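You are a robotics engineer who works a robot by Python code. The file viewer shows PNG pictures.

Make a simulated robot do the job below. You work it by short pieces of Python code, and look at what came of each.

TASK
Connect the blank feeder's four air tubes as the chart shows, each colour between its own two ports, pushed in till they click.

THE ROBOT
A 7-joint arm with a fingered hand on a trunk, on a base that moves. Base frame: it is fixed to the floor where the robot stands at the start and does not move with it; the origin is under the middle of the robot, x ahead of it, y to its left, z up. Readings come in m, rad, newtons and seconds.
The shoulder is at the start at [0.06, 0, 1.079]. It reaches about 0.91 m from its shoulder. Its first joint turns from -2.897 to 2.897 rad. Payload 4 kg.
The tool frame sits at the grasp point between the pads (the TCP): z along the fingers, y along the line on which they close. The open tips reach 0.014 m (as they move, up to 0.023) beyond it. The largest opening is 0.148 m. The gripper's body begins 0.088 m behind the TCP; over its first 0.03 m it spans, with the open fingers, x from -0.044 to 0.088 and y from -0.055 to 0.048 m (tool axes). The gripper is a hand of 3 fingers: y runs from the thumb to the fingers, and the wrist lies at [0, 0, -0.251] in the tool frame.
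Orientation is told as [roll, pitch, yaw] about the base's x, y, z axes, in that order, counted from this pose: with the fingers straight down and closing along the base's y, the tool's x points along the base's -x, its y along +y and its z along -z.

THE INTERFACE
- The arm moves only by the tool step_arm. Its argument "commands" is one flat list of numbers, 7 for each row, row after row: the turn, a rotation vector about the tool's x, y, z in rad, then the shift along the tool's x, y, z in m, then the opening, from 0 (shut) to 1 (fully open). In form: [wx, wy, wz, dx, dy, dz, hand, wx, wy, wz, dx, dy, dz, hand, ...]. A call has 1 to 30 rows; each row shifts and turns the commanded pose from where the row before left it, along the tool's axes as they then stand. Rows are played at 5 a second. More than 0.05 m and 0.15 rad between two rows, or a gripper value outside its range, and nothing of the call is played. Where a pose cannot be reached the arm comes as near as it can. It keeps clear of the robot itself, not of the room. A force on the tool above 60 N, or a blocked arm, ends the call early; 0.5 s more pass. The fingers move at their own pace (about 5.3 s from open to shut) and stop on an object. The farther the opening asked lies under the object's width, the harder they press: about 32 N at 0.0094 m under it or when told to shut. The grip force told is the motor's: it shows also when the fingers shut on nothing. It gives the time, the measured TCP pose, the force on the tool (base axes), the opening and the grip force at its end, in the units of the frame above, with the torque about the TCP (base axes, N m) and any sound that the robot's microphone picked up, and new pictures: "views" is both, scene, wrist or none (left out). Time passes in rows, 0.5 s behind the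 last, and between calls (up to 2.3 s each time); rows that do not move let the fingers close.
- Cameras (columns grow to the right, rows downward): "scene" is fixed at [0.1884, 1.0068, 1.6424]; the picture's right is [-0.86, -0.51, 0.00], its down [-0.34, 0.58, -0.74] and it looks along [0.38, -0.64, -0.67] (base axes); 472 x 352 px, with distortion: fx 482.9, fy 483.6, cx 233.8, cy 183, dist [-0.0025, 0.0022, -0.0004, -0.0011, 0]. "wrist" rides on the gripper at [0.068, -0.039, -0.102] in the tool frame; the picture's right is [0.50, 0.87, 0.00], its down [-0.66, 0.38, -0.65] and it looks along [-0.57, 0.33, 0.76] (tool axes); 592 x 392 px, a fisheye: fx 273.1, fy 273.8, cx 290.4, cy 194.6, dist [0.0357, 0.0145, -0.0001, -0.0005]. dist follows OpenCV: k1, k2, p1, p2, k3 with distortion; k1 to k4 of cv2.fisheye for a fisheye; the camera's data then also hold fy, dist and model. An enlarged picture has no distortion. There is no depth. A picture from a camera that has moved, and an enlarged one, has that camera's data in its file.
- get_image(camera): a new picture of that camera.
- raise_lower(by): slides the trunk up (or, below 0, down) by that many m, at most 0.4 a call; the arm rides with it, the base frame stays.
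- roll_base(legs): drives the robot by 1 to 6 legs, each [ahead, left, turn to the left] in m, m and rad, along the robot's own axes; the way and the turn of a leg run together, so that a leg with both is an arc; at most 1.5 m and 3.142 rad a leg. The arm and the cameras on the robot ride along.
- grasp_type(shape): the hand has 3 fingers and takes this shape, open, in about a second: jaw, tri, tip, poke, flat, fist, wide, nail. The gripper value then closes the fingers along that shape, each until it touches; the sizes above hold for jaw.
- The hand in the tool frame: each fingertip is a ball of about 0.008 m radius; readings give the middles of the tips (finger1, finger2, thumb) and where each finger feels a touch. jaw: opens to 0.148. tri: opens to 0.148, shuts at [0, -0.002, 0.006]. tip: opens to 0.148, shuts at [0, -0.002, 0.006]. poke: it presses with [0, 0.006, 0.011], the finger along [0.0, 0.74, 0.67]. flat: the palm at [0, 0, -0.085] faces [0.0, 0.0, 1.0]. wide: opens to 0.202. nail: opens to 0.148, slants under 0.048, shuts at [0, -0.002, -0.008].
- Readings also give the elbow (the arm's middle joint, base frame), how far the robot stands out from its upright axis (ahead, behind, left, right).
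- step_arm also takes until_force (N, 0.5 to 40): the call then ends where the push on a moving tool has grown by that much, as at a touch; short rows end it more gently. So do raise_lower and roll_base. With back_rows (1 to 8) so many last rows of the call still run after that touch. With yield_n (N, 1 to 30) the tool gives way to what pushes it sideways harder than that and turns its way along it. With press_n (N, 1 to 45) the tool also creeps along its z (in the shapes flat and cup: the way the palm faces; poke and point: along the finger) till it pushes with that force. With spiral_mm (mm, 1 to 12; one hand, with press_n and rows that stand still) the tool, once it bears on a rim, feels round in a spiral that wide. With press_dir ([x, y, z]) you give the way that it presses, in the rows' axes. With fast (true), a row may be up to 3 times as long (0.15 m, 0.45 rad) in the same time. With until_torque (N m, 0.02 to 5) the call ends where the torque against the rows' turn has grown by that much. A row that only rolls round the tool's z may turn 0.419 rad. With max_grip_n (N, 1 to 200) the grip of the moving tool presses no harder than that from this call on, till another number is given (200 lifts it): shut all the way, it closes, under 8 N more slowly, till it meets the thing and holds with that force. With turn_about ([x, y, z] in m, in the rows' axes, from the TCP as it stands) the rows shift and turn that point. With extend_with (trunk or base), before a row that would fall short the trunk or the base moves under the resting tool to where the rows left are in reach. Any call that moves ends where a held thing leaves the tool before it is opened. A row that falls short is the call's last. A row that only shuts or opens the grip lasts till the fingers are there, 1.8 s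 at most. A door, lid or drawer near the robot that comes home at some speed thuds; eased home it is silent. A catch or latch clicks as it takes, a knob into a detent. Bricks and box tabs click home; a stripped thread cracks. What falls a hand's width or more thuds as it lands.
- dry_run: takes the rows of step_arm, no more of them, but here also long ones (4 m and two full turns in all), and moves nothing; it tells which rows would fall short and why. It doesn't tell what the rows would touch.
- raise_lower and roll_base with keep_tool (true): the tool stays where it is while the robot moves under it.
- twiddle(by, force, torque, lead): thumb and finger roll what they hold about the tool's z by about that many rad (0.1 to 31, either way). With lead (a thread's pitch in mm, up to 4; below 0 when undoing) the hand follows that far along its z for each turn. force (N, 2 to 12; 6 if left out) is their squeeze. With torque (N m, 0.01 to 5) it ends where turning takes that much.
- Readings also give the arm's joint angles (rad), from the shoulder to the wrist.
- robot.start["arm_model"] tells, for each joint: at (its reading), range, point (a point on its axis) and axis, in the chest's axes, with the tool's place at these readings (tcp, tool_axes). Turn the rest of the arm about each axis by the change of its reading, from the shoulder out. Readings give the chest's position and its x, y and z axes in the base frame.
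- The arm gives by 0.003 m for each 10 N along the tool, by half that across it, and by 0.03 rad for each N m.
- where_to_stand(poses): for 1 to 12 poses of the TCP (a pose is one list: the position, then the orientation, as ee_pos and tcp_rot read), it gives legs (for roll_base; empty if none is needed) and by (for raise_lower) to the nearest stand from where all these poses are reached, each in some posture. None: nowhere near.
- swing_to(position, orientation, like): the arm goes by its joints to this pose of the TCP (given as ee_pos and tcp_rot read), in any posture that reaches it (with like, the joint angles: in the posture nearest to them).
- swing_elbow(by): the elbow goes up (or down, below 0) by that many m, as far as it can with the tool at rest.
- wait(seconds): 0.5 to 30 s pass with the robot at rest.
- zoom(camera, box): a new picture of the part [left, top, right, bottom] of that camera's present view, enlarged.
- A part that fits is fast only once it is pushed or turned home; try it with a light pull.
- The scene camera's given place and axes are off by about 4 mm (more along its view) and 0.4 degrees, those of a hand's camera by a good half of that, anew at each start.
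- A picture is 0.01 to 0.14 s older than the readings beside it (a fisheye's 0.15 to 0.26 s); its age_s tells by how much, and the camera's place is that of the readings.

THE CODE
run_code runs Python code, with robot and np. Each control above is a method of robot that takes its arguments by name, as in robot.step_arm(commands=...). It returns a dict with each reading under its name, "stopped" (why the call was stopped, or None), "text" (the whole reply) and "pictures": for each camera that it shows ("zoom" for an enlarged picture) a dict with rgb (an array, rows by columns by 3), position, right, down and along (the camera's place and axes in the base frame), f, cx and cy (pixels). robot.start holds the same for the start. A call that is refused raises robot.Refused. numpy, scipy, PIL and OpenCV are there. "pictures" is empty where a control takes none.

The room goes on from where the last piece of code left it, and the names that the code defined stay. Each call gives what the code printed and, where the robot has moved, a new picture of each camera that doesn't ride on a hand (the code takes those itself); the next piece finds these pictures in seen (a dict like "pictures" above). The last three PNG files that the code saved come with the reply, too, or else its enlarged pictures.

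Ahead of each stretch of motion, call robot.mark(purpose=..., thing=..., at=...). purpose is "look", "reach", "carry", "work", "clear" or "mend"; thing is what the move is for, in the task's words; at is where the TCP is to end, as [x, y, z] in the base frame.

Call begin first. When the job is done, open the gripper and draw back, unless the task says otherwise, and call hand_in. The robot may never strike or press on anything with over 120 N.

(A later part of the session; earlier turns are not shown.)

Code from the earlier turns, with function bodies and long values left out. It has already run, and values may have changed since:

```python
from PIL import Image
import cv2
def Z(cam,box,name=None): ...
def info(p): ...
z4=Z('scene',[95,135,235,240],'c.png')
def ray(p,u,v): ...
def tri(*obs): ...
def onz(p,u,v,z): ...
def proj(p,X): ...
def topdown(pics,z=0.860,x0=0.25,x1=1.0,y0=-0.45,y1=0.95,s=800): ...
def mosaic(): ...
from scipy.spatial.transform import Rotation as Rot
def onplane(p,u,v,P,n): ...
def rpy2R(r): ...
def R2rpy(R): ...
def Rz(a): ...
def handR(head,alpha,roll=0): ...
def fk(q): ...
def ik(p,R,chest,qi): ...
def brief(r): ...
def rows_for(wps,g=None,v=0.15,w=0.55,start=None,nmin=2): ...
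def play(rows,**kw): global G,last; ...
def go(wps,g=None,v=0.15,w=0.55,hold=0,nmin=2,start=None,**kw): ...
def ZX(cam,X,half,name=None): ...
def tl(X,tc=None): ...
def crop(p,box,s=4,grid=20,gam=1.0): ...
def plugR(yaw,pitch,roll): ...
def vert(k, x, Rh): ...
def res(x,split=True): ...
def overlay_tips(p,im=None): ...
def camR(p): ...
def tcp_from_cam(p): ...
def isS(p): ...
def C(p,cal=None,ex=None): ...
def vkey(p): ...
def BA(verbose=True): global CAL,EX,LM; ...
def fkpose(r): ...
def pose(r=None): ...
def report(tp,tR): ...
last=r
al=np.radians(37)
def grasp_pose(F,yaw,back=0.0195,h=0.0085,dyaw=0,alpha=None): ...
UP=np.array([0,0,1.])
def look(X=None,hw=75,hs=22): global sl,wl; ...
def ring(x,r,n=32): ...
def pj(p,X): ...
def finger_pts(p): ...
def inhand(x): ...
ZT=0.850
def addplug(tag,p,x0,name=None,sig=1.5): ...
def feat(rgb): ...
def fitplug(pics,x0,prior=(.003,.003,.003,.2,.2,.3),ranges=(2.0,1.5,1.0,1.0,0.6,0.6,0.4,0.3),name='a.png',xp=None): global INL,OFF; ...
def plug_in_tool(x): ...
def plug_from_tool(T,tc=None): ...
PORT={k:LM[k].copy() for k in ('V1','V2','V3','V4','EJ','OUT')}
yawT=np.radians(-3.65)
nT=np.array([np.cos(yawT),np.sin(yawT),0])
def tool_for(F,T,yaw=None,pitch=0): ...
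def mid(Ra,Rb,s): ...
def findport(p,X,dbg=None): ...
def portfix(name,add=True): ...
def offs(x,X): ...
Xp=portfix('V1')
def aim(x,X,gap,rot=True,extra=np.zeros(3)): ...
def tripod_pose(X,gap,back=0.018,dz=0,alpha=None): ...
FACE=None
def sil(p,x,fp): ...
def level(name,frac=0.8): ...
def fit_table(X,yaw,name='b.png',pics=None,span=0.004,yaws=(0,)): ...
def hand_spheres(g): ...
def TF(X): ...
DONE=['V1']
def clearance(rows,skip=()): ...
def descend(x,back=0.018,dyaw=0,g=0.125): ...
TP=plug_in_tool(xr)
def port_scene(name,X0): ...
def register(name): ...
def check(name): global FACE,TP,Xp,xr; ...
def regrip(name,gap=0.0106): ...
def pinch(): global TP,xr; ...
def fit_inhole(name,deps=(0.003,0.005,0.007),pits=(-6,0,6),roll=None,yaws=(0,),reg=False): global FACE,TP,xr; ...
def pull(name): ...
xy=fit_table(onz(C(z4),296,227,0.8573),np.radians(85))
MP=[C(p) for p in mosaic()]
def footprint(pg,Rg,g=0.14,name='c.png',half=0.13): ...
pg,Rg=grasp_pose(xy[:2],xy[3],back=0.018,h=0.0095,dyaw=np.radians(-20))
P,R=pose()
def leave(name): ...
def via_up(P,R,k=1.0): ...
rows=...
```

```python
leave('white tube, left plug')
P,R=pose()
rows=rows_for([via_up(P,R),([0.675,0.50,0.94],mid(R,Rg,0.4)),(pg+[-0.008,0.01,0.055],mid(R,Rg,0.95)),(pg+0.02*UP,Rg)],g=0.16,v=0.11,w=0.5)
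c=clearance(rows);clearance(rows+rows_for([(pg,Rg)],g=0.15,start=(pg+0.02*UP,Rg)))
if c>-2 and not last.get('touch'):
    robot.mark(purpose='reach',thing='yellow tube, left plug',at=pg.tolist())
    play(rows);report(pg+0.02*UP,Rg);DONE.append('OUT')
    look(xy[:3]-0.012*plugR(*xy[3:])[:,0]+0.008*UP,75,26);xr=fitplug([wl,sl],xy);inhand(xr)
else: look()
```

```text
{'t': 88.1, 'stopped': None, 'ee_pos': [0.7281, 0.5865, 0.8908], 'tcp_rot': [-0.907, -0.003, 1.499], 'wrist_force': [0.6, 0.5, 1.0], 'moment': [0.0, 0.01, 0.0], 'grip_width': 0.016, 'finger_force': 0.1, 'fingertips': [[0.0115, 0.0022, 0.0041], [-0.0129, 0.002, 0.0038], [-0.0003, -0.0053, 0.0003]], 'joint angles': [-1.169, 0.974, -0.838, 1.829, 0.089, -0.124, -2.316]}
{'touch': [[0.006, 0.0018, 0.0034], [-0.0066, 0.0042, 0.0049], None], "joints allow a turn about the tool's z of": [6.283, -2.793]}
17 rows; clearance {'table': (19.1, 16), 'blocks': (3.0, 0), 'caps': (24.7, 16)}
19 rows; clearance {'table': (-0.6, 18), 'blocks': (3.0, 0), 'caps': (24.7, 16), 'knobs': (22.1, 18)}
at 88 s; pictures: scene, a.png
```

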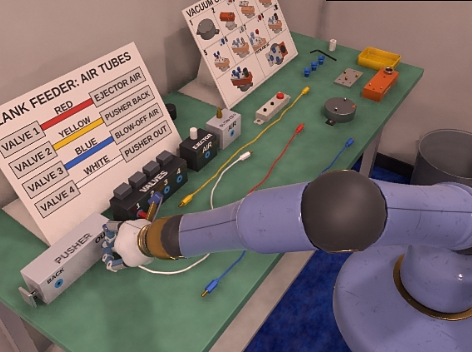

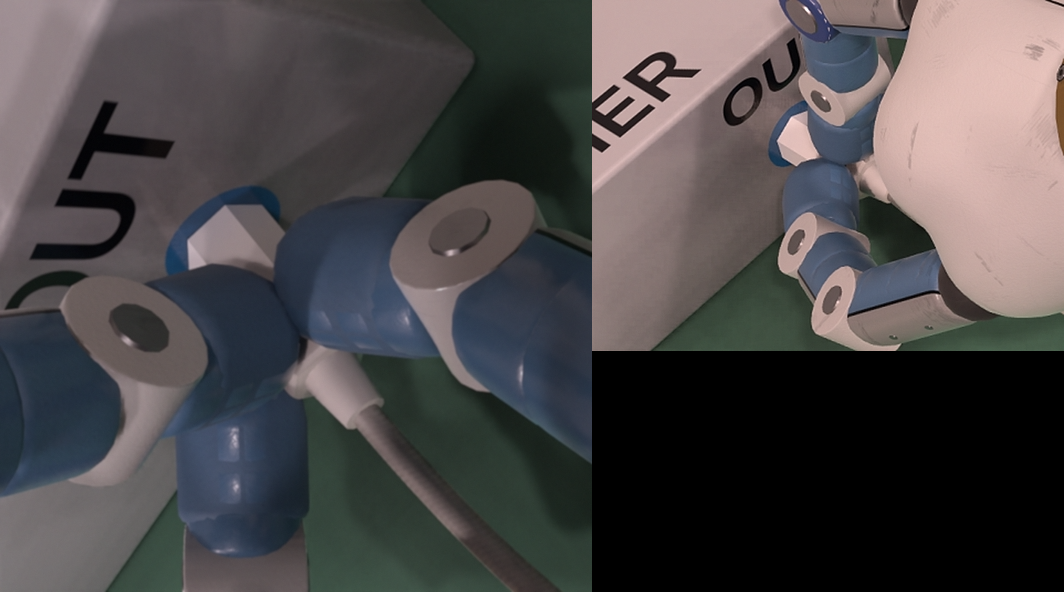

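```python
play([np.r_[np.zeros(6),0.19]]*2)
if not last.get('touch'):
    P,R=pose()
    rows=rows_for([via_up(P,R),([0.675,0.50,0.94],mid(R,Rg,0.4)),(pg+[-0.008,0.01,0.055],mid(R,Rg,0.95)),(pg+0.02*UP,Rg)],g=0.16,v=0.11,w=0.5)
    robot.mark(purpose='reach',thing='yellow tube, left plug',at=pg.tolist())
    play(rows);report(pg+0.02*UP,Rg);DONE.append('OUT')
    look(xy[:3]-0.012*plugR(*xy[3:])[:,0]+0.008*UP,75,26);xr=fitplug([wl,sl],xy);inhand(xr)
else: look()
```

```text
{'t': 89.0, 'stopped': None, 'ee_pos': [0.7278, 0.5863, 0.8905], 'tcp_rot': [-0.904, -0.004, 1.5], 'wrist_force': [-0.7, -0.8, -0.1], 'moment': [-0.02, 0.01, 0.0], 'grip_width': 0.0294, 'finger_force': 0.0, 'fingertips': [[0.0193, 0.0109, 0.0052], [-0.0193, 0.0112, 0.0064], [-0.0002, -0.0216, 0.0053]], 'joint angles': [-1.169, 0.974, -0.838, 1.829, 0.089, -0.124, -2.316]}
{'mean force': [0.4, 0.07, 0.77], "joints allow a turn about the tool's z of": [6.283, -2.793]}
{'t': 92.9, 'stopped': None, 'ee_pos': [0.6973, 0.3686, 0.8891], 'tcp_rot': [-0.925, 0.001, 2.72], 'wrist_force': [0.1, -0.5, 0.6], 'moment': [0.01, 0.01, -0.01], 'grip_width': 0.0237, 'finger_force': 0.1, 'fingertips': [[0.0176, 0.0102, 0.0061], [-0.0166, 0.011, 0.0056], [0.0002, -0.0201, 0.0062]], 'joint angles': [-0.044, 0.946, -0.564, 1.627, -1.62, -1.356, -2.428]}
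{"joints allow a turn about the tool's z of": [5.411, -0.524]}
err mm [-0.1638  0.5575  0.3101] deg [-0.0447 -0.1023  0.0259] | ee-cam [-0.887  -0.9183 -0.4662] fk-cam [ 0.3827 -0.0508 -0.5289]
plug F [0.6986 0.3866 0.8572] ypr [86.7777  0.4414 -1.8562] off mm -1.10 n [103, 123] inl 0.87
tips in plug frame mm [[-24.7, -16.2, 20.6], [-13.3, 16.0, 20.1], [-1.2, -6.5, 44.6]]
at 93 s; pictures: scene, a.png
```

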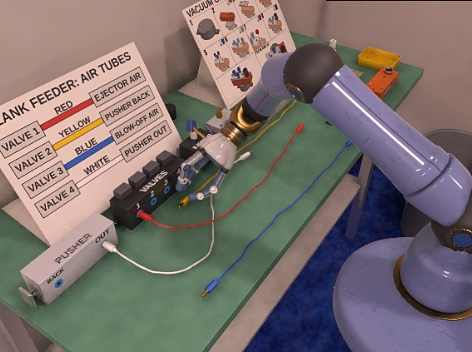

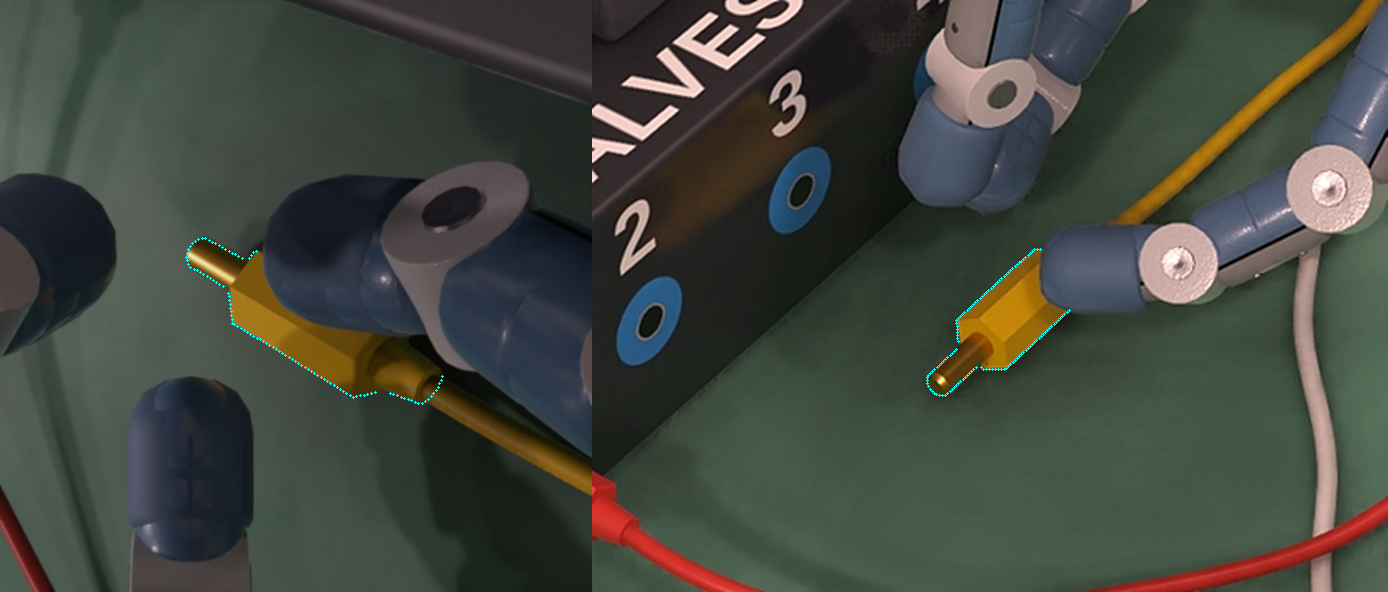

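```python
descend(xr,0.018,np.radians(-20.5),g=0.135)
pinch()
Image.fromarray(topdown([C(p) for p in mosaic()],z=0.853)).save('c.png')
```

```text
{'t': 95.7, 'stopped': "stopped in row 10: the force on the tool changed by as much as was asked; the commanded pose now lies on the row's line, as far along as the tool got", 'ee_pos': [0.6987, 0.3687, 0.8684], 'tcp_rot': [-0.926, 0.004, 2.727], 'wrist_force': [0.8, -0.3, 0.8], 'moment': [0.01, 0.01, 0.02], 'grip_width': 0.0213, 'finger_force': 0.0, 'fingertips': [[0.0157, 0.009, 0.006], [-0.0156, 0.009, 0.0051], [0.0002, -0.0169, 0.0063]], 'joint angles': [-0.028, 0.991, -0.546, 1.607, -1.606, -1.351, -2.459]}
{'touch': [[0.0171, 0.0147, 0.0099], None, None], "joints allow a turn about the tool's z of": [5.411, -0.524], 'stopped in row 10': "the force on the tool changed by as much as was asked; the commanded pose now lies on the row's line, as far along as the tool got"}
err mm [ 0.9194 -0.2895 -0.1062] deg [-0.058  -0.1202 -0.0754] | ee-cam [ 0.8576  1.3604 -0.8917] fk-cam [ 1.2904  1.172  -0.1402]
plug F [0.6985 0.3864 0.8572] ypr [85.6016 -0.7658 -2.9562] off mm -1.22 n [89, 137] inl 0.85
tips in plug frame mm [[-24.4, -15.7, 0.7], [-14.7, 14.1, 1.3], [-4.6, -6.3, 21.5]]
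{'t': 97.0, 'stopped': None, 'ee_pos': [0.6987, 0.3688, 0.8682], 'tcp_rot': [-0.926, 0.002, 2.727], 'wrist_force': [-1.1, 0.5, 0.0], 'moment': [0.03, 0.01, 0.05], 'grip_width': 0.016, 'finger_force': 8.3, 'fingertips': [[0.0115, 0.0045, 0.0042], [-0.0126, 0.004, 0.0036], [0.0002, -0.0094, 0.0039]], 'joint angles': [-0.028, 0.991, -0.546, 1.607, -1.606, -1.351, -2.459]}
{'mean force': [0.14, -0.15, 0.23], 'touch': [[0.0054, 0.0044, 0.0041], [-0.0084, 0.004, 0.0055], [-0.0006, -0.0029, 0.0065]], "joints allow a turn about the tool's z of": [5.411, -0.524]}
plug F [0.6993 0.3869 0.8581] ypr [83.7817 -3.9853 -1.6991] off mm -0.45 n [22, 37] inl 0.88
tips in plug frame mm [[-22.1, -12.1, 3.2], [-15.1, 10.9, 4.4], [-11.8, -3.8, 15.2]]
at 97 s; pictures: scene, b.png, a.png, c.png
```

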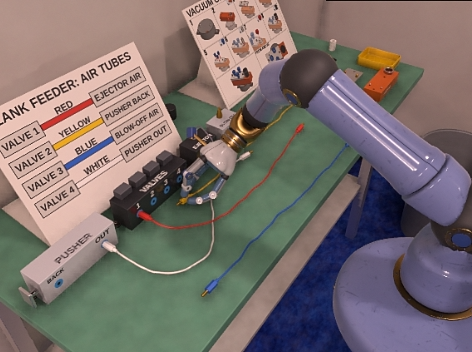

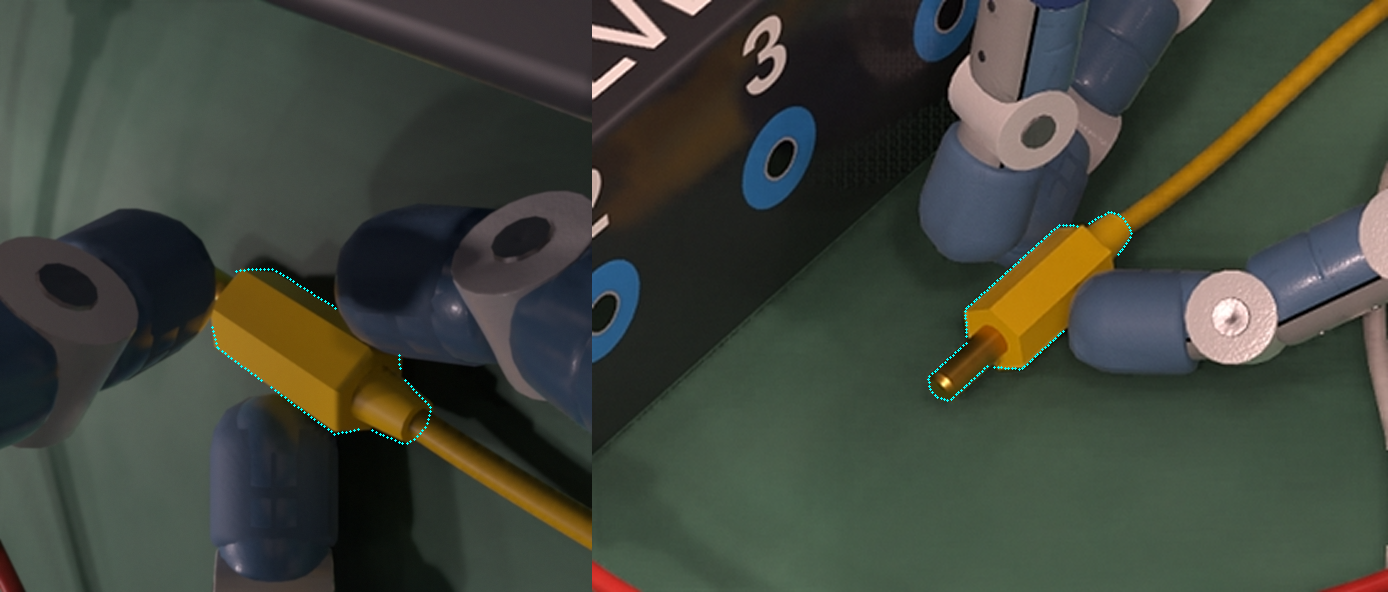

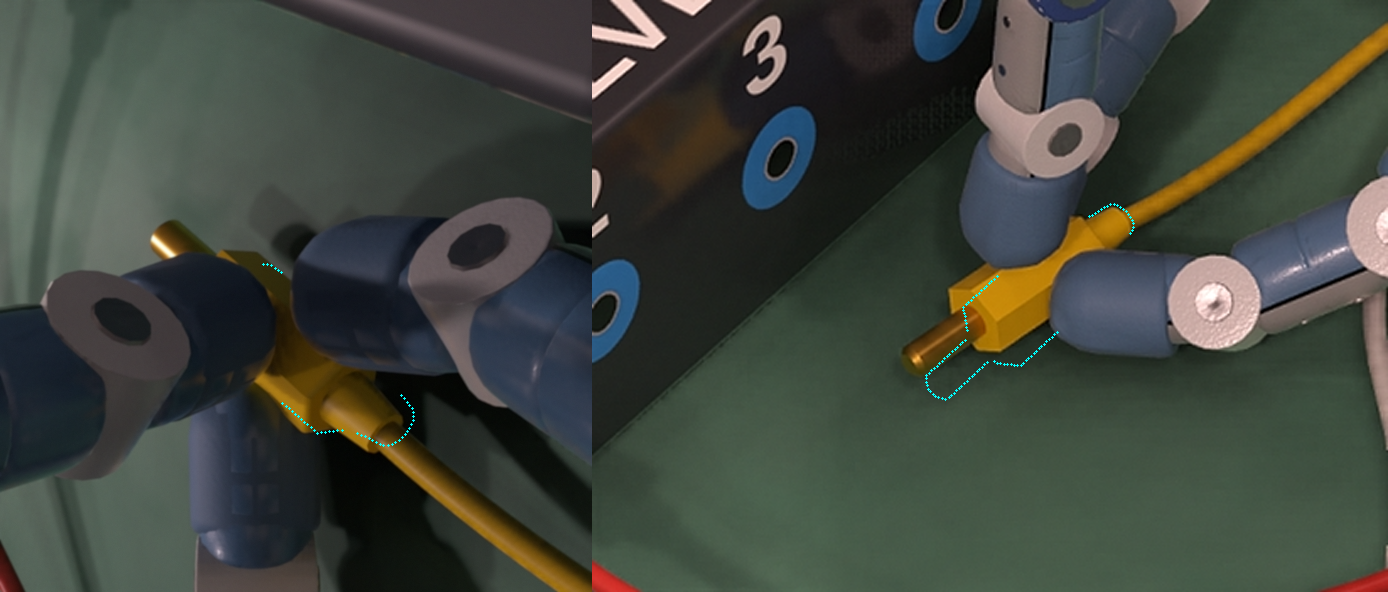

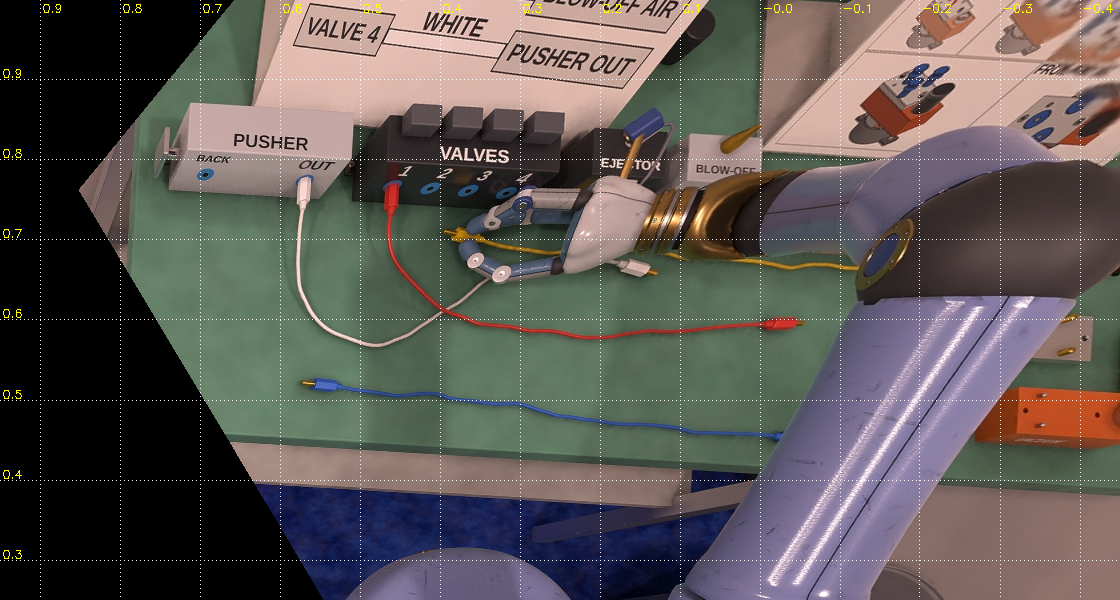

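```python
def fit_held(name='a.png',face=None,yaws=(-8,0,8),pits=(0,)):
    global xr,TP,FACE
    P,R=tcp_from_cam(wl);T=np.array(last['fingertips']);c=P+R@T[:2].mean(0);Rp=R@handR(0,al).T;best=None;FACE=face
    starts=[plug_from_tool(TP)]
    for yw in yaws:
      for pt_ in pits:
        for back in (0.017,0.021):
            for dz in (0.001,0.004):
                Q=Rp@plugR(np.radians(yw),np.radians(pt_),0);e=Rot.from_matrix(Q).as_euler('ZYX');starts.append(np.r_[c+Q@[back,0,-dz],e[0],-e[1],e[2]])
    for x0 in starts:
        try: x=fitplug([wl,sl],x0,name=None,ranges=(2.5,2,1.5,1,.6,.3))
        except Exception: continue
        if best is None or INL>best[0]: best=(INL,x)
    xr=fitplug([wl,sl],best[1],name=name,ranges=(1.5,1,.6,.4,.3));inhand(xr);TP=plug_in_tool(xr);FACE=None
fit_held('b.png')
pt,Rt=tool_for(PORT['BACK']-0.024*nT,TP);P,R=pose()
robot.mark(purpose='carry',thing='yellow tube, left plug, to PUSHER BACK',at=pt.tolist())
Rm=handR(np.radians(88),np.radians(30))
rows=rows_for([(P+[-0.004,-0.004,0.025],R),([0.66,0.355,0.95],mid(R,Rm,0.4)),([0.575,0.39,0.975],Rm),([0.555,0.49,0.965],Rm)],v=0.13,w=0.5)
if clearance(rows)>0:
    play(rows);look();fit_held()
    Image.fromarray(topdown([C(p) for p in mosaic()],z=0.853)).save('c.png')
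```

```text
plug F [0.7013 0.3878 0.8614] ypr [77.6091  0.1757 -8.871 ] off mm -1.25 n [55, 98] inl 0.81
tips in plug frame mm [[-21.7, -12.6, 1.4], [-17.1, 11.1, 2.1], [-11.5, -3.1, 12.7]]
13 rows; clearance {'table': (10.6, 0), 'blocks': (7.2, 0), 'knobs': (24.3, 0)}
{'t': 100.1, 'stopped': None, 'ee_pos': [0.5545, 0.4912, 0.9649], 'tcp_rot': [-1.045, -0.005, 3.105], 'wrist_force': [0.0, 0.3, 0.9], 'moment': [-0.01, 0.02, 0.0], 'grip_width': 0.0155, 'finger_force': 8.0, 'fingertips': [[0.012, 0.0055, 0.0039], [-0.0126, 0.004, 0.0036], [0.0002, -0.0094, 0.0039]], 'joint angles': [-0.225, 0.634, -0.531, 2.009, -1.829, -1.464, -2.628]}
{'touch': [[0.0053, 0.0063, 0.0043], [-0.0074, 0.0037, 0.0063], [-0.0004, -0.0028, 0.0067]], "joints allow a turn about the tool's z of": [5.585, -0.349]}
plug F [0.5507 0.5103 0.961 ] ypr [97.8548  8.3506  1.8626] off mm -1.67 n [65, 83] inl 0.98
tips in plug frame mm [[-21.8, -12.8, 0.9], [-16.9, 11.3, 1.8], [-10.7, -2.6, 12.4]]
at 100 s; pictures: scene, b.png, a.png, c.png
```

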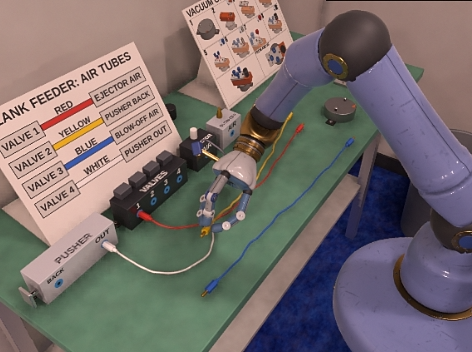

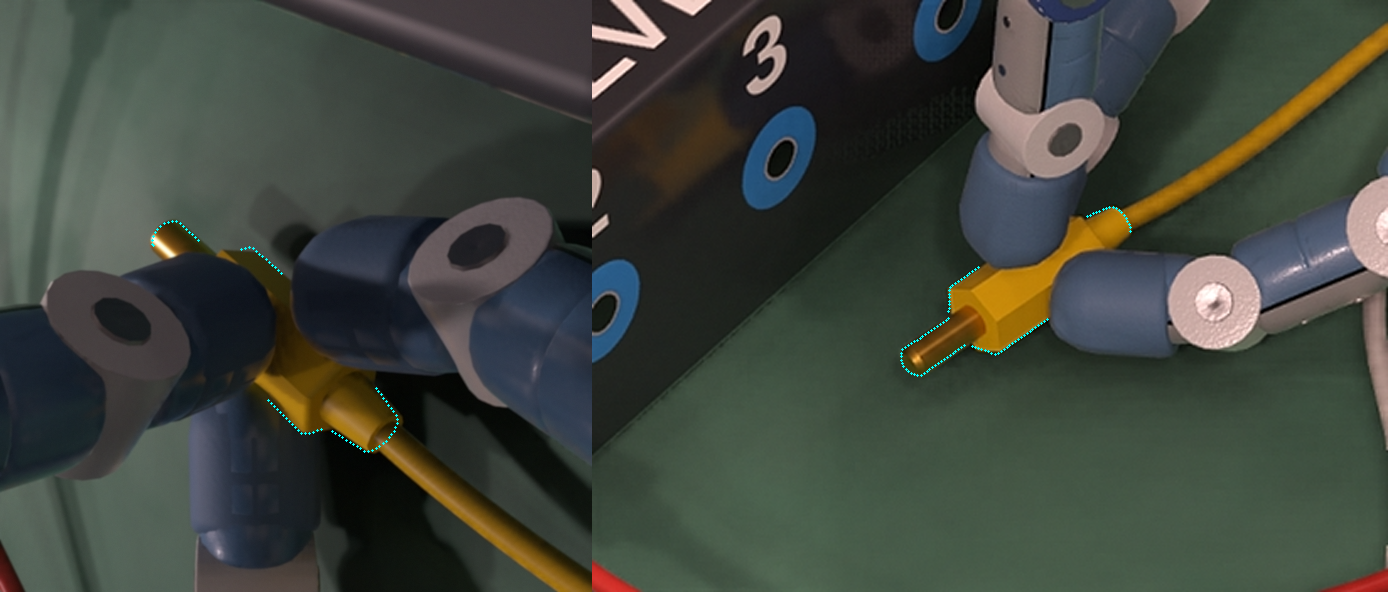

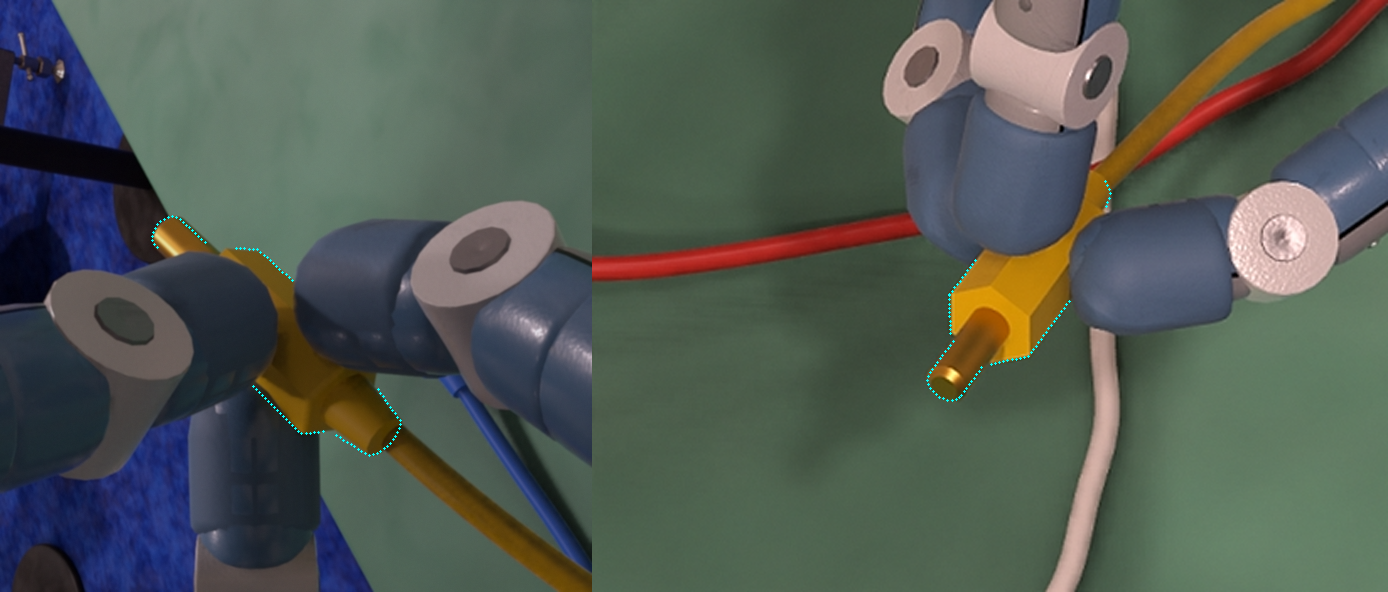

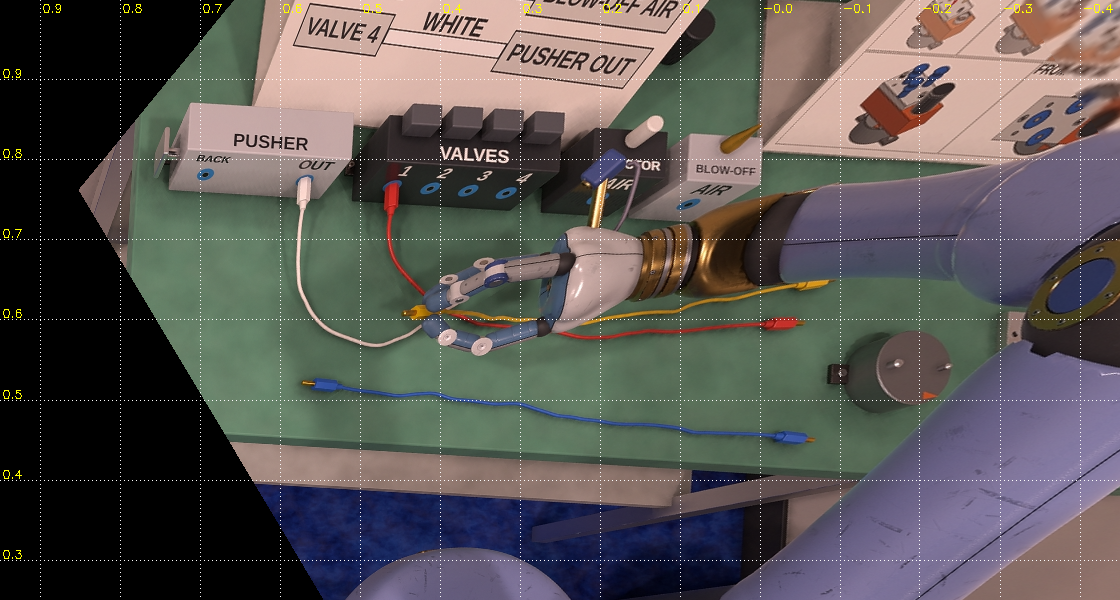

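```python
def check(name,multi=True):
    global Xp
    look(PORT[name]-0.02*nT,80,25);register(name);fit_held(face=PORT[name],yaws=(0,) if multi else ());Xp=PORT[name];offs(xr,Xp)
pt,Rt=tool_for(PORT['BACK']-0.023*nT,TP);P,R=pose()
rows=rows_for([([0.635,0.58,0.96],mid(R,Rt,0.2)),([0.665,0.68,0.93],mid(R,Rt,0.6)),(pt-0.02*nT+0.006*UP,mid(R,Rt,0.95)),(pt,Rt)],v=0.12,w=0.5)
if clearance(rows)>0:
    play(rows);check('BACK')
```

```text
23 rows; clearance {'table': (21.2, 22), 'blocks': (22.4, 22)}
{'t': 105.1, 'stopped': None, 'ee_pos': [0.7201, 0.7074, 0.8884], 'tcp_rot': [-0.898, -0.001, 1.333], 'wrist_force': [-0.9, 0.1, -0.9], 'moment': [0.02, -0.02, -0.07], 'grip_width': 0.0153, 'finger_force': 8.0, 'fingertips': [[0.012, 0.0055, 0.0039], [-0.0129, 0.0049, 0.0052], [0.0002, -0.0094, 0.0039]], 'joint angles': [-1.391, 1.297, -1.103, 1.395, 0.433, 0.426, -2.187]}
{'touch': [[0.0072, 0.0069, 0.0047], [-0.0077, 0.0049, 0.0057], [-0.001, -0.0028, 0.0073]], "joints allow a turn about the tool's z of": [5.585, -1.745]}
  port px [225.0489 245.7575] r 9.21 n 84
  shift mm [-0.3322  0.9726  0.1233]
plug F [0.7376 0.706  0.8818] ypr [-2.2233 -1.2973 -2.5077] off mm -1.67 n [71, 30] inl 0.96
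tips in plug frame mm [[-20.8, -11.8, -0.5], [-14.5, 12.3, -0.6], [-9.6, -2.1, 11.5]]
tip rel port mm: along -9.45 left 0.17 up 0.99 | yaw 1.4 pitch -1.3 | gap 24.24
at 105 s; pictures: scene, a.png
```

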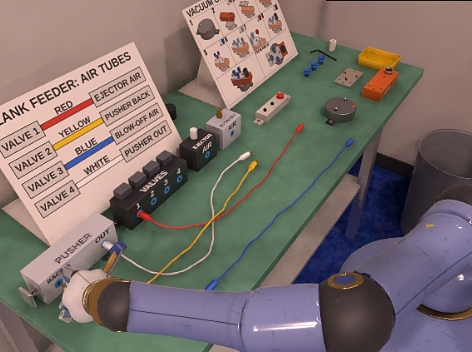

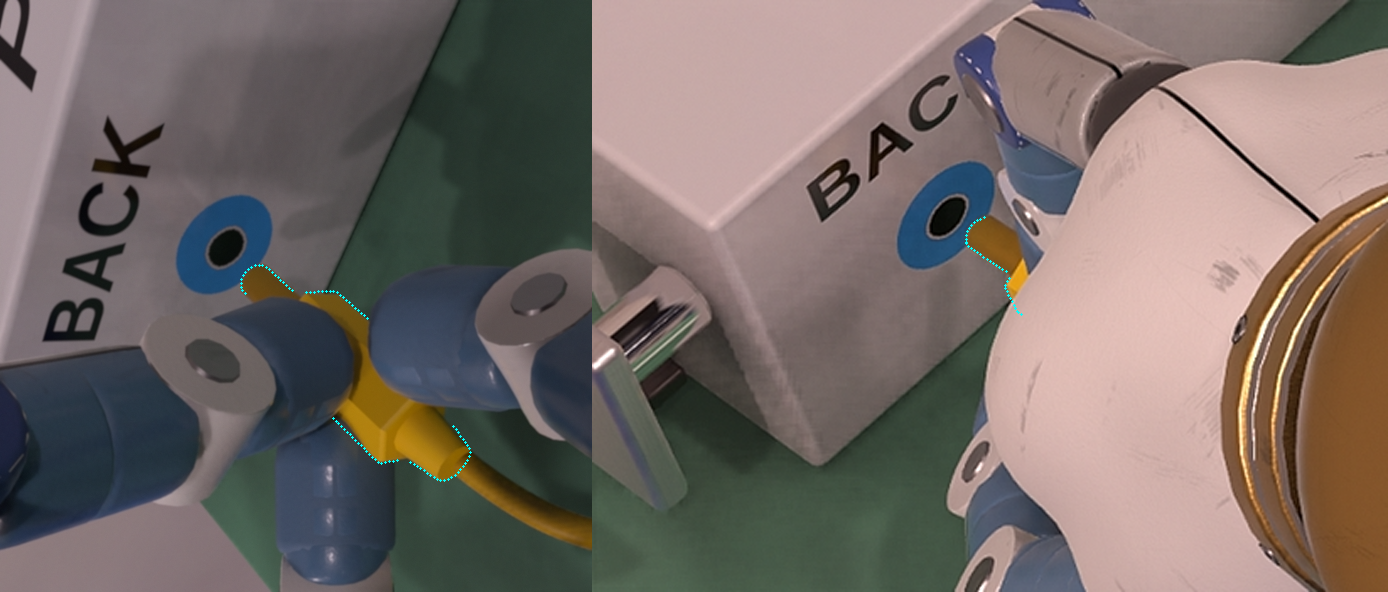

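```python
print(findport(sl,PORT['BACK']),proj(C(sl),PORT['BACK']))
a=plugR(*xr[3:6])[:,0]
look(PORT['BACK']-0.01*nT,40,14);register('BACK')
def ov(p,x):
    q=C(p);z=700/p['rgb'].shape[0];im=cv2.resize(p['rgb'],(int(p['rgb'].shape[1]*z),700),interpolation=cv2.INTER_CUBIC).copy()
    for X,u,n in sil(q,x,finger_pts(q))[0]: cv2.circle(im,tuple(np.round((u+.5)*z-.5).astype(int).tolist()),1,(0,255,255),-1)
    for d in np.arange(0,0.03,0.002): cv2.circle(im,tuple(np.round((proj(q,PORT['BACK']-d*nT)+.5)*z-.5).astype(int).tolist()),2,(255,0,255),-1)
    return im
Image.fromarray(np.hstack([ov(wl,xr),ov(sl,xr)])).save('a.png')
```

```text
port px [209.5852 127.2361] r 9.49 n 81
[209.5852 127.2361] [208.9381 126.6958]
  port px [220.4644 242.2499] r 9.29 n 83
  shift mm [-0.2856  0.9535  0.1661]
at 105 s; pictures: a.png
```

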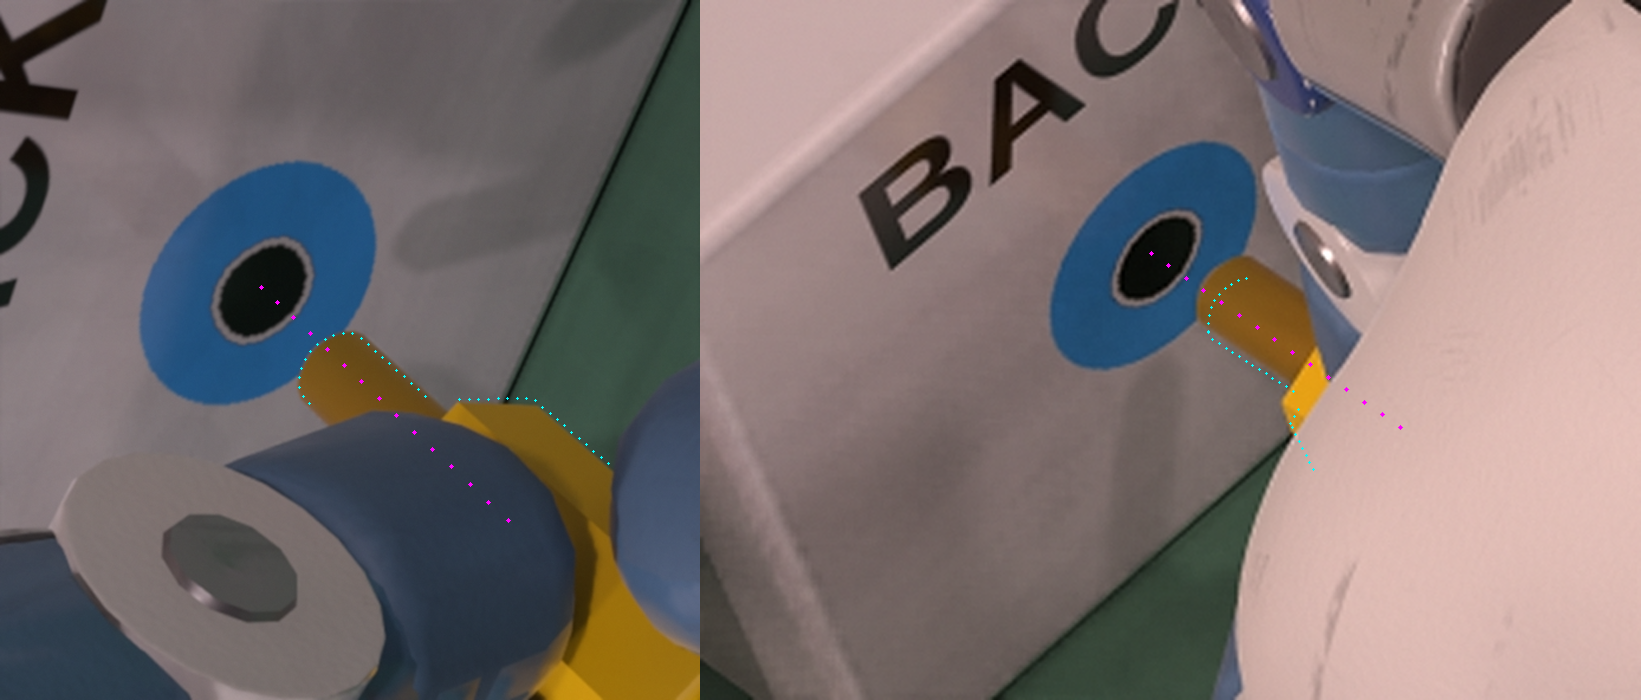

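```python
last=robot.wait(seconds=0.5);brief(last)
PORT['BACK']=onz(C(sl),*findport(sl,PORT['BACK']),0.8805)
check('BACK')
```

```text
{'t': 105.6, 'stopped': None, 'ee_pos': [0.72, 0.7072, 0.8886], 'tcp_rot': [-0.898, -0.002, 1.336], 'wrist_force': [0.5, -1.0, 0.0], 'moment': [0.0, -0.02, -0.03], 'grip_width': 0.0153, 'finger_force': 8.0, 'fingertips': [[0.012, 0.0055, 0.0039], [-0.0129, 0.0049, 0.0052], [0.0002, -0.0094, 0.0039]], 'joint angles': [-1.391, 1.297, -1.103, 1.398, 0.431, 0.422, -2.189]}
{'mean force': [-0.04, -0.2, -0.42], 'touch': [[0.0068, 0.0062, 0.004], [-0.0081, 0.0049, 0.0062], [-0.0016, -0.0026, 0.0075]]}
  port px [227.3499 127.7105] r 9.52 n 82
  port px [230.148 263.05 ] r 9.56 n 79
  shift mm [ 1.0997 -1.1473  0.5989]
plug F [0.7406 0.7049 0.8803] ypr [-3.5915  0.6202  1.3366] off mm -0.12 n [77, 37] inl 0.97
tips in plug frame mm [[-23.6, -11.6, 2.0], [-18.0, 12.7, 1.6], [-12.3, -1.5, 13.6]]
tip rel port mm: along -6.00 left -1.15 up -0.04 | yaw 0.1 pitch 0.6 | gap 20.80
at 106 s; pictures: scene, a.png
```

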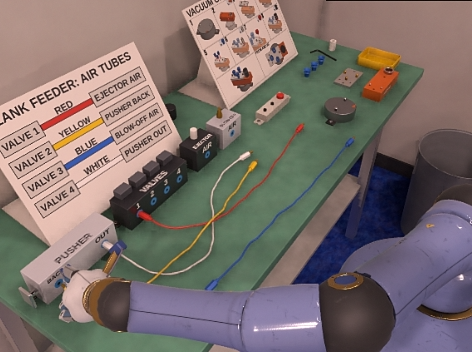

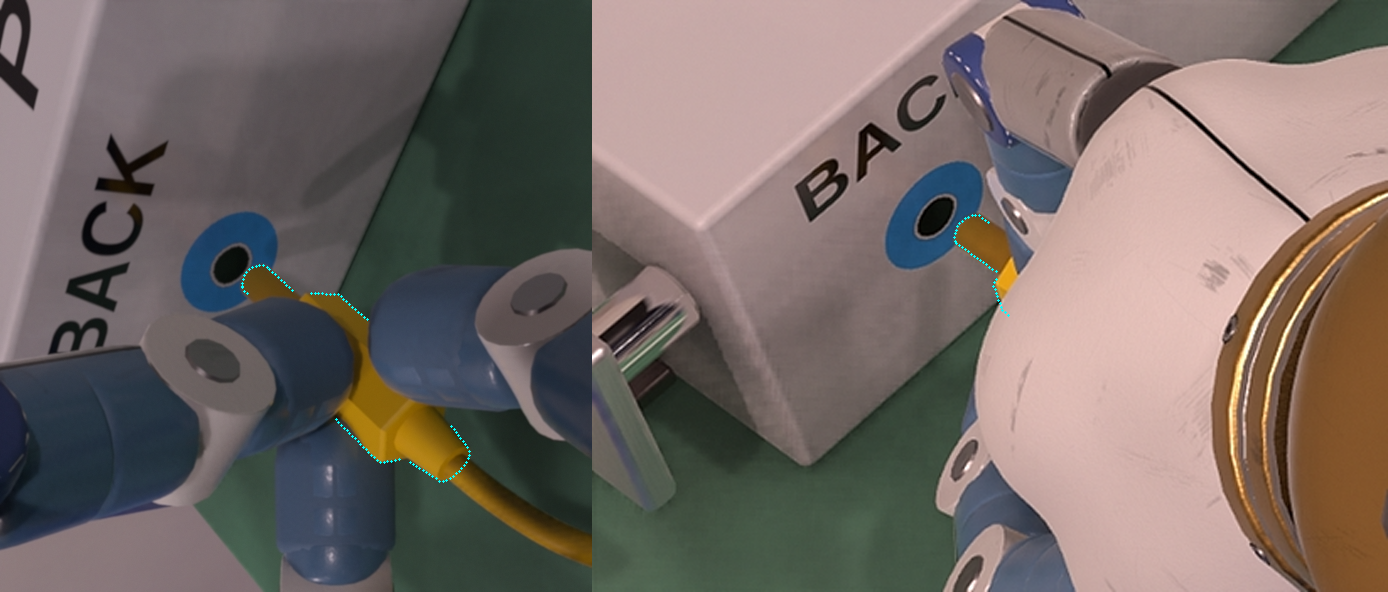

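```python
def enter(name,thing):
    robot.mark(purpose='work',thing=thing,at=aim(xr,Xp,0)[0].tolist())
    rot=max(abs(xr[3]-yawT),abs(xr[4]))>np.radians(2.0)
    a1=aim(xr,Xp,0.0175,rot,0.0003*UP);a2=aim(xr,Xp,0.008,rot,0.0003*UP)
    go([a1,a2],v=0.009,w=0.15,until_force=3.5)
    fit_inhole(name,deps=(0.0,0.0045),pits=(0,),reg=True)
enter('BACK','yellow tube, left plug, into PUSHER BACK')
```

```text
{'t': 108.2, 'stopped': "stopped in row 9: the force on the tool changed by as much as was asked; the commanded pose now lies on the row's line, as far along as the tool got", 'ee_pos': [0.731, 0.708, 0.8907], 'tcp_rot': [-0.898, -0.002, 1.336], 'wrist_force': [-2.7, -0.4, 0.3], 'moment': [0.01, 0.0, 0.02], 'grip_width': 0.0153, 'finger_force': 7.7, 'fingertips': [[0.0127, 0.0038, 0.0037], [-0.0133, 0.0044, 0.0036], [0.0002, -0.0094, 0.0039]], 'joint angles': [-1.361, 1.316, -1.115, 1.347, 0.464, 0.445, -2.215]}
{'touch': [[0.0051, 0.0053, 0.0041], [-0.0069, 0.0042, 0.0065], [-0.0012, -0.0037, 0.0068]], "joints allow a turn about the tool's z of": [5.585, -1.745], 'stopped in row 9': "the force on the tool changed by as much as was asked; the commanded pose now lies on the row's line, as far along as the tool got"}
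  port px [201.2346 228.2788] r 9.43 n 56
  shift mm [0.8024 0.1834 0.8798]
plug F [0.7514 0.7058 0.8807] ypr [-3.3144 -2.3673  2.0021] off mm -0.19 n [50, 8] inl 0.98
tips in plug frame mm [[-21.6, -12.6, 2.1], [-17.4, 13.1, 1.9], [-11.5, -1.8, 12.7]]
tip rel port mm: along 4.66 left 0.51 up -0.36 | yaw 0.3 pitch -2.4 | gap 10.13
at 108 s; pictures: scene, a.png
```

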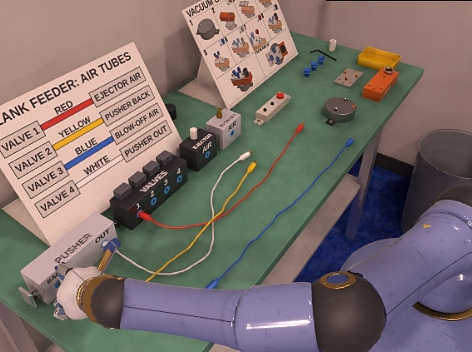

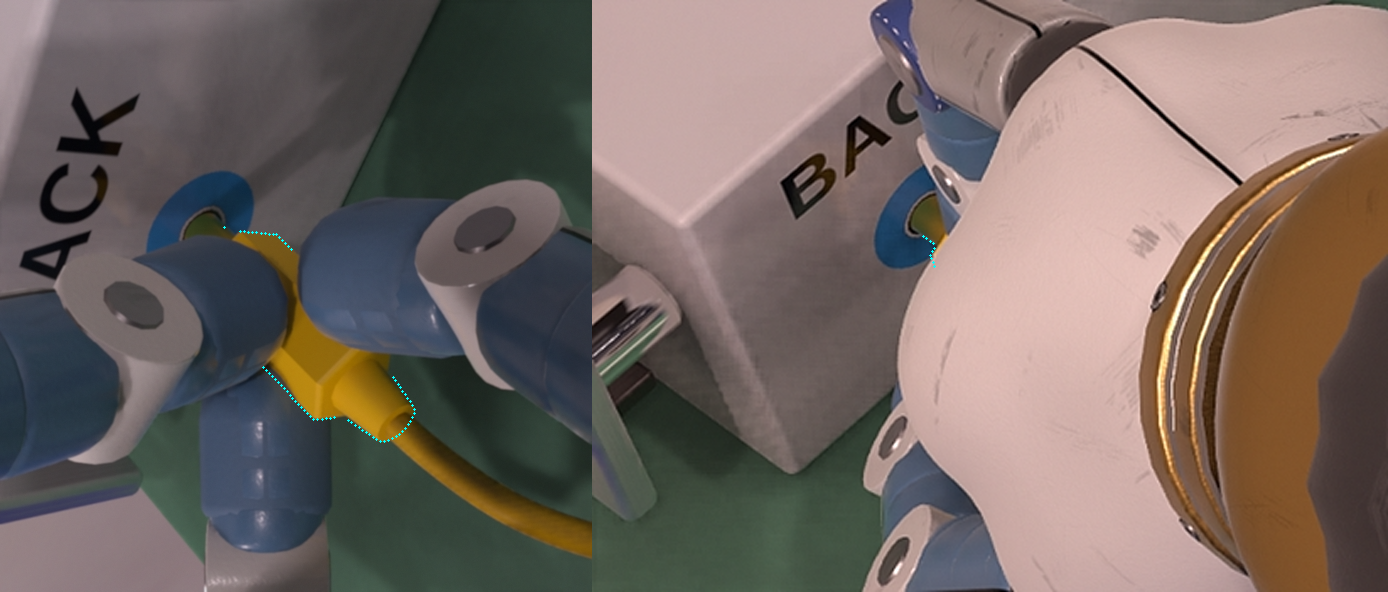

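```python
def push(name):
    P,R=pose()
    go([(P+0.008*nT-0.001*UP,R)],g=0.03,v=0.014,until_force=14,max_grip_n=11)
    if last['stopped']: return
    P,R=pose()
    go([(P+0.012*nT-0.0006*UP,R)],g=0.0,v=0.014,until_force=14,max_grip_n=16)
push('BACK')
fit_inhole('BACK',deps=(0.009,0.012,0.0145),pits=(0,))
```

```text
{'t': 109.5, 'stopped': None, 'ee_pos': [0.7351, 0.7075, 0.889], 'tcp_rot': [-0.898, -0.002, 1.335], 'wrist_force': [-7.1, 0.8, 1.4], 'moment': [0.01, 0.04, -0.02], 'grip_width': 0.0167, 'finger_force': 10.9, 'fingertips': [[0.0127, 0.0038, 0.0037], [-0.0133, 0.0044, 0.0036], [0.0003, -0.007, 0.0021]], 'joint angles': [-1.34, 1.321, -1.11, 1.321, 0.461, 0.452, -2.215]}
{'touch': [[0.0057, 0.0051, 0.0042], [-0.0083, 0.0058, 0.0053], [-0.0013, -0.0015, 0.0051]], "joints allow a turn about the tool's z of": [5.585, -1.745]}
{'t': 111.0, 'stopped': None, 'ee_pos': [0.7452, 0.707, 0.8897], 'tcp_rot': [-0.895, -0.003, 1.336], 'wrist_force': [-15.0, 0.8, 2.6], 'moment': [0.02, 0.16, 0.02], 'grip_width': 0.0152, 'finger_force': 16.0, 'fingertips': [[0.0113, 0.0029, 0.0024], [-0.0117, 0.0046, 0.002], [-0.0001, -0.0031, -0.0006]], 'joint angles': [-1.309, 1.323, -1.101, 1.281, 0.454, 0.466, -2.218]}
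{'touch': [[0.0056, 0.0052, 0.007], [-0.0064, 0.0072, 0.0092], None], "joints allow a turn about the tool's z of": [5.585, -1.745]}
plug F [0.7572 0.7079 0.8807] ypr [-6.0419  5.7518  5.3633] off mm 0.00 n [43] inl 1.00
tips in plug frame mm [[-12.5, -12.2, 7.2], [-11.0, 10.8, 6.0], [-9.0, -1.1, 13.5]]
tip rel port mm: along 10.30 left 2.29 up 1.71 | yaw -2.4 pitch 5.8 | gap 4.41
at 111 s; pictures: scene, a.png
```

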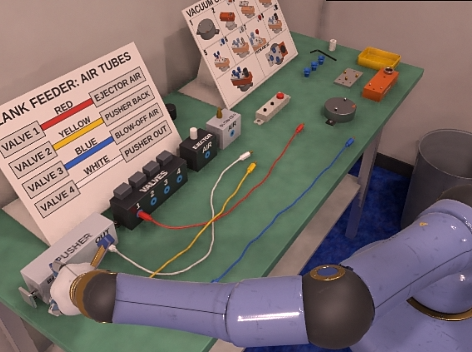

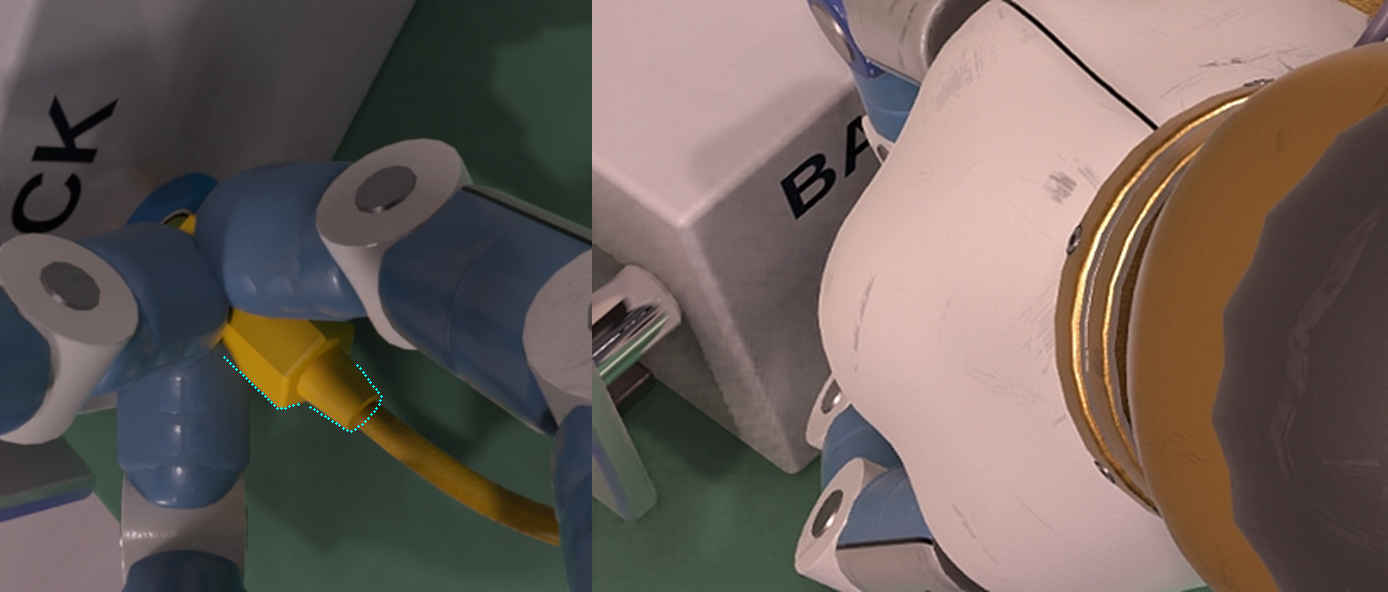

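```python
P,R=pose()
robot.mark(purpose='mend',thing='yellow tube, left plug, new hold',at=tripod_pose(PORT['BACK'],0.005)[0].tolist())
go([(P-0.0075*nT,R)],v=0.02,hold=1,max_grip_n=8);print((pose()[0]-P)*1e3)
fit_inhole('BACK',deps=(0.005,0.008,0.011),pits=(0,))
```

```text
{'t': 112.3, 'stopped': None, 'ee_pos': [0.7426, 0.7071, 0.8888], 'tcp_rot': [-0.899, -0.004, 1.337], 'wrist_force': [-1.5, 1.1, 2.6], 'moment': [0.01, 0.0, 0.01], 'grip_width': 0.0151, 'finger_force': 8.7, 'fingertips': [[0.0111, 0.0017, 0.0034], [-0.0121, 0.003, 0.0038], [-0.0007, -0.0074, 0.0016]], 'joint angles': [-1.323, 1.323, -1.105, 1.302, 0.45, 0.452, -2.21]}
{'touch': [[0.0048, 0.0028, 0.0042], [-0.0072, 0.0057, 0.0086], None], "joints allow a turn about the tool's z of": [5.585, -1.745]}
[-2.9219 -1.5897 -1.6022]
plug F [0.756  0.706  0.8799] ypr [-4.953   4.3219 -0.9879] off mm 0.00 n [41] inl 1.00
tips in plug frame mm [[-13.0, -11.8, 6.4], [-10.2, 11.2, 5.0], [-6.5, -0.8, 14.2]]
tip rel port mm: along 9.21 left 0.60 up 0.53 | yaw -1.3 pitch 4.3 | gap 5.54
at 112 s; pictures: scene, a.png
```

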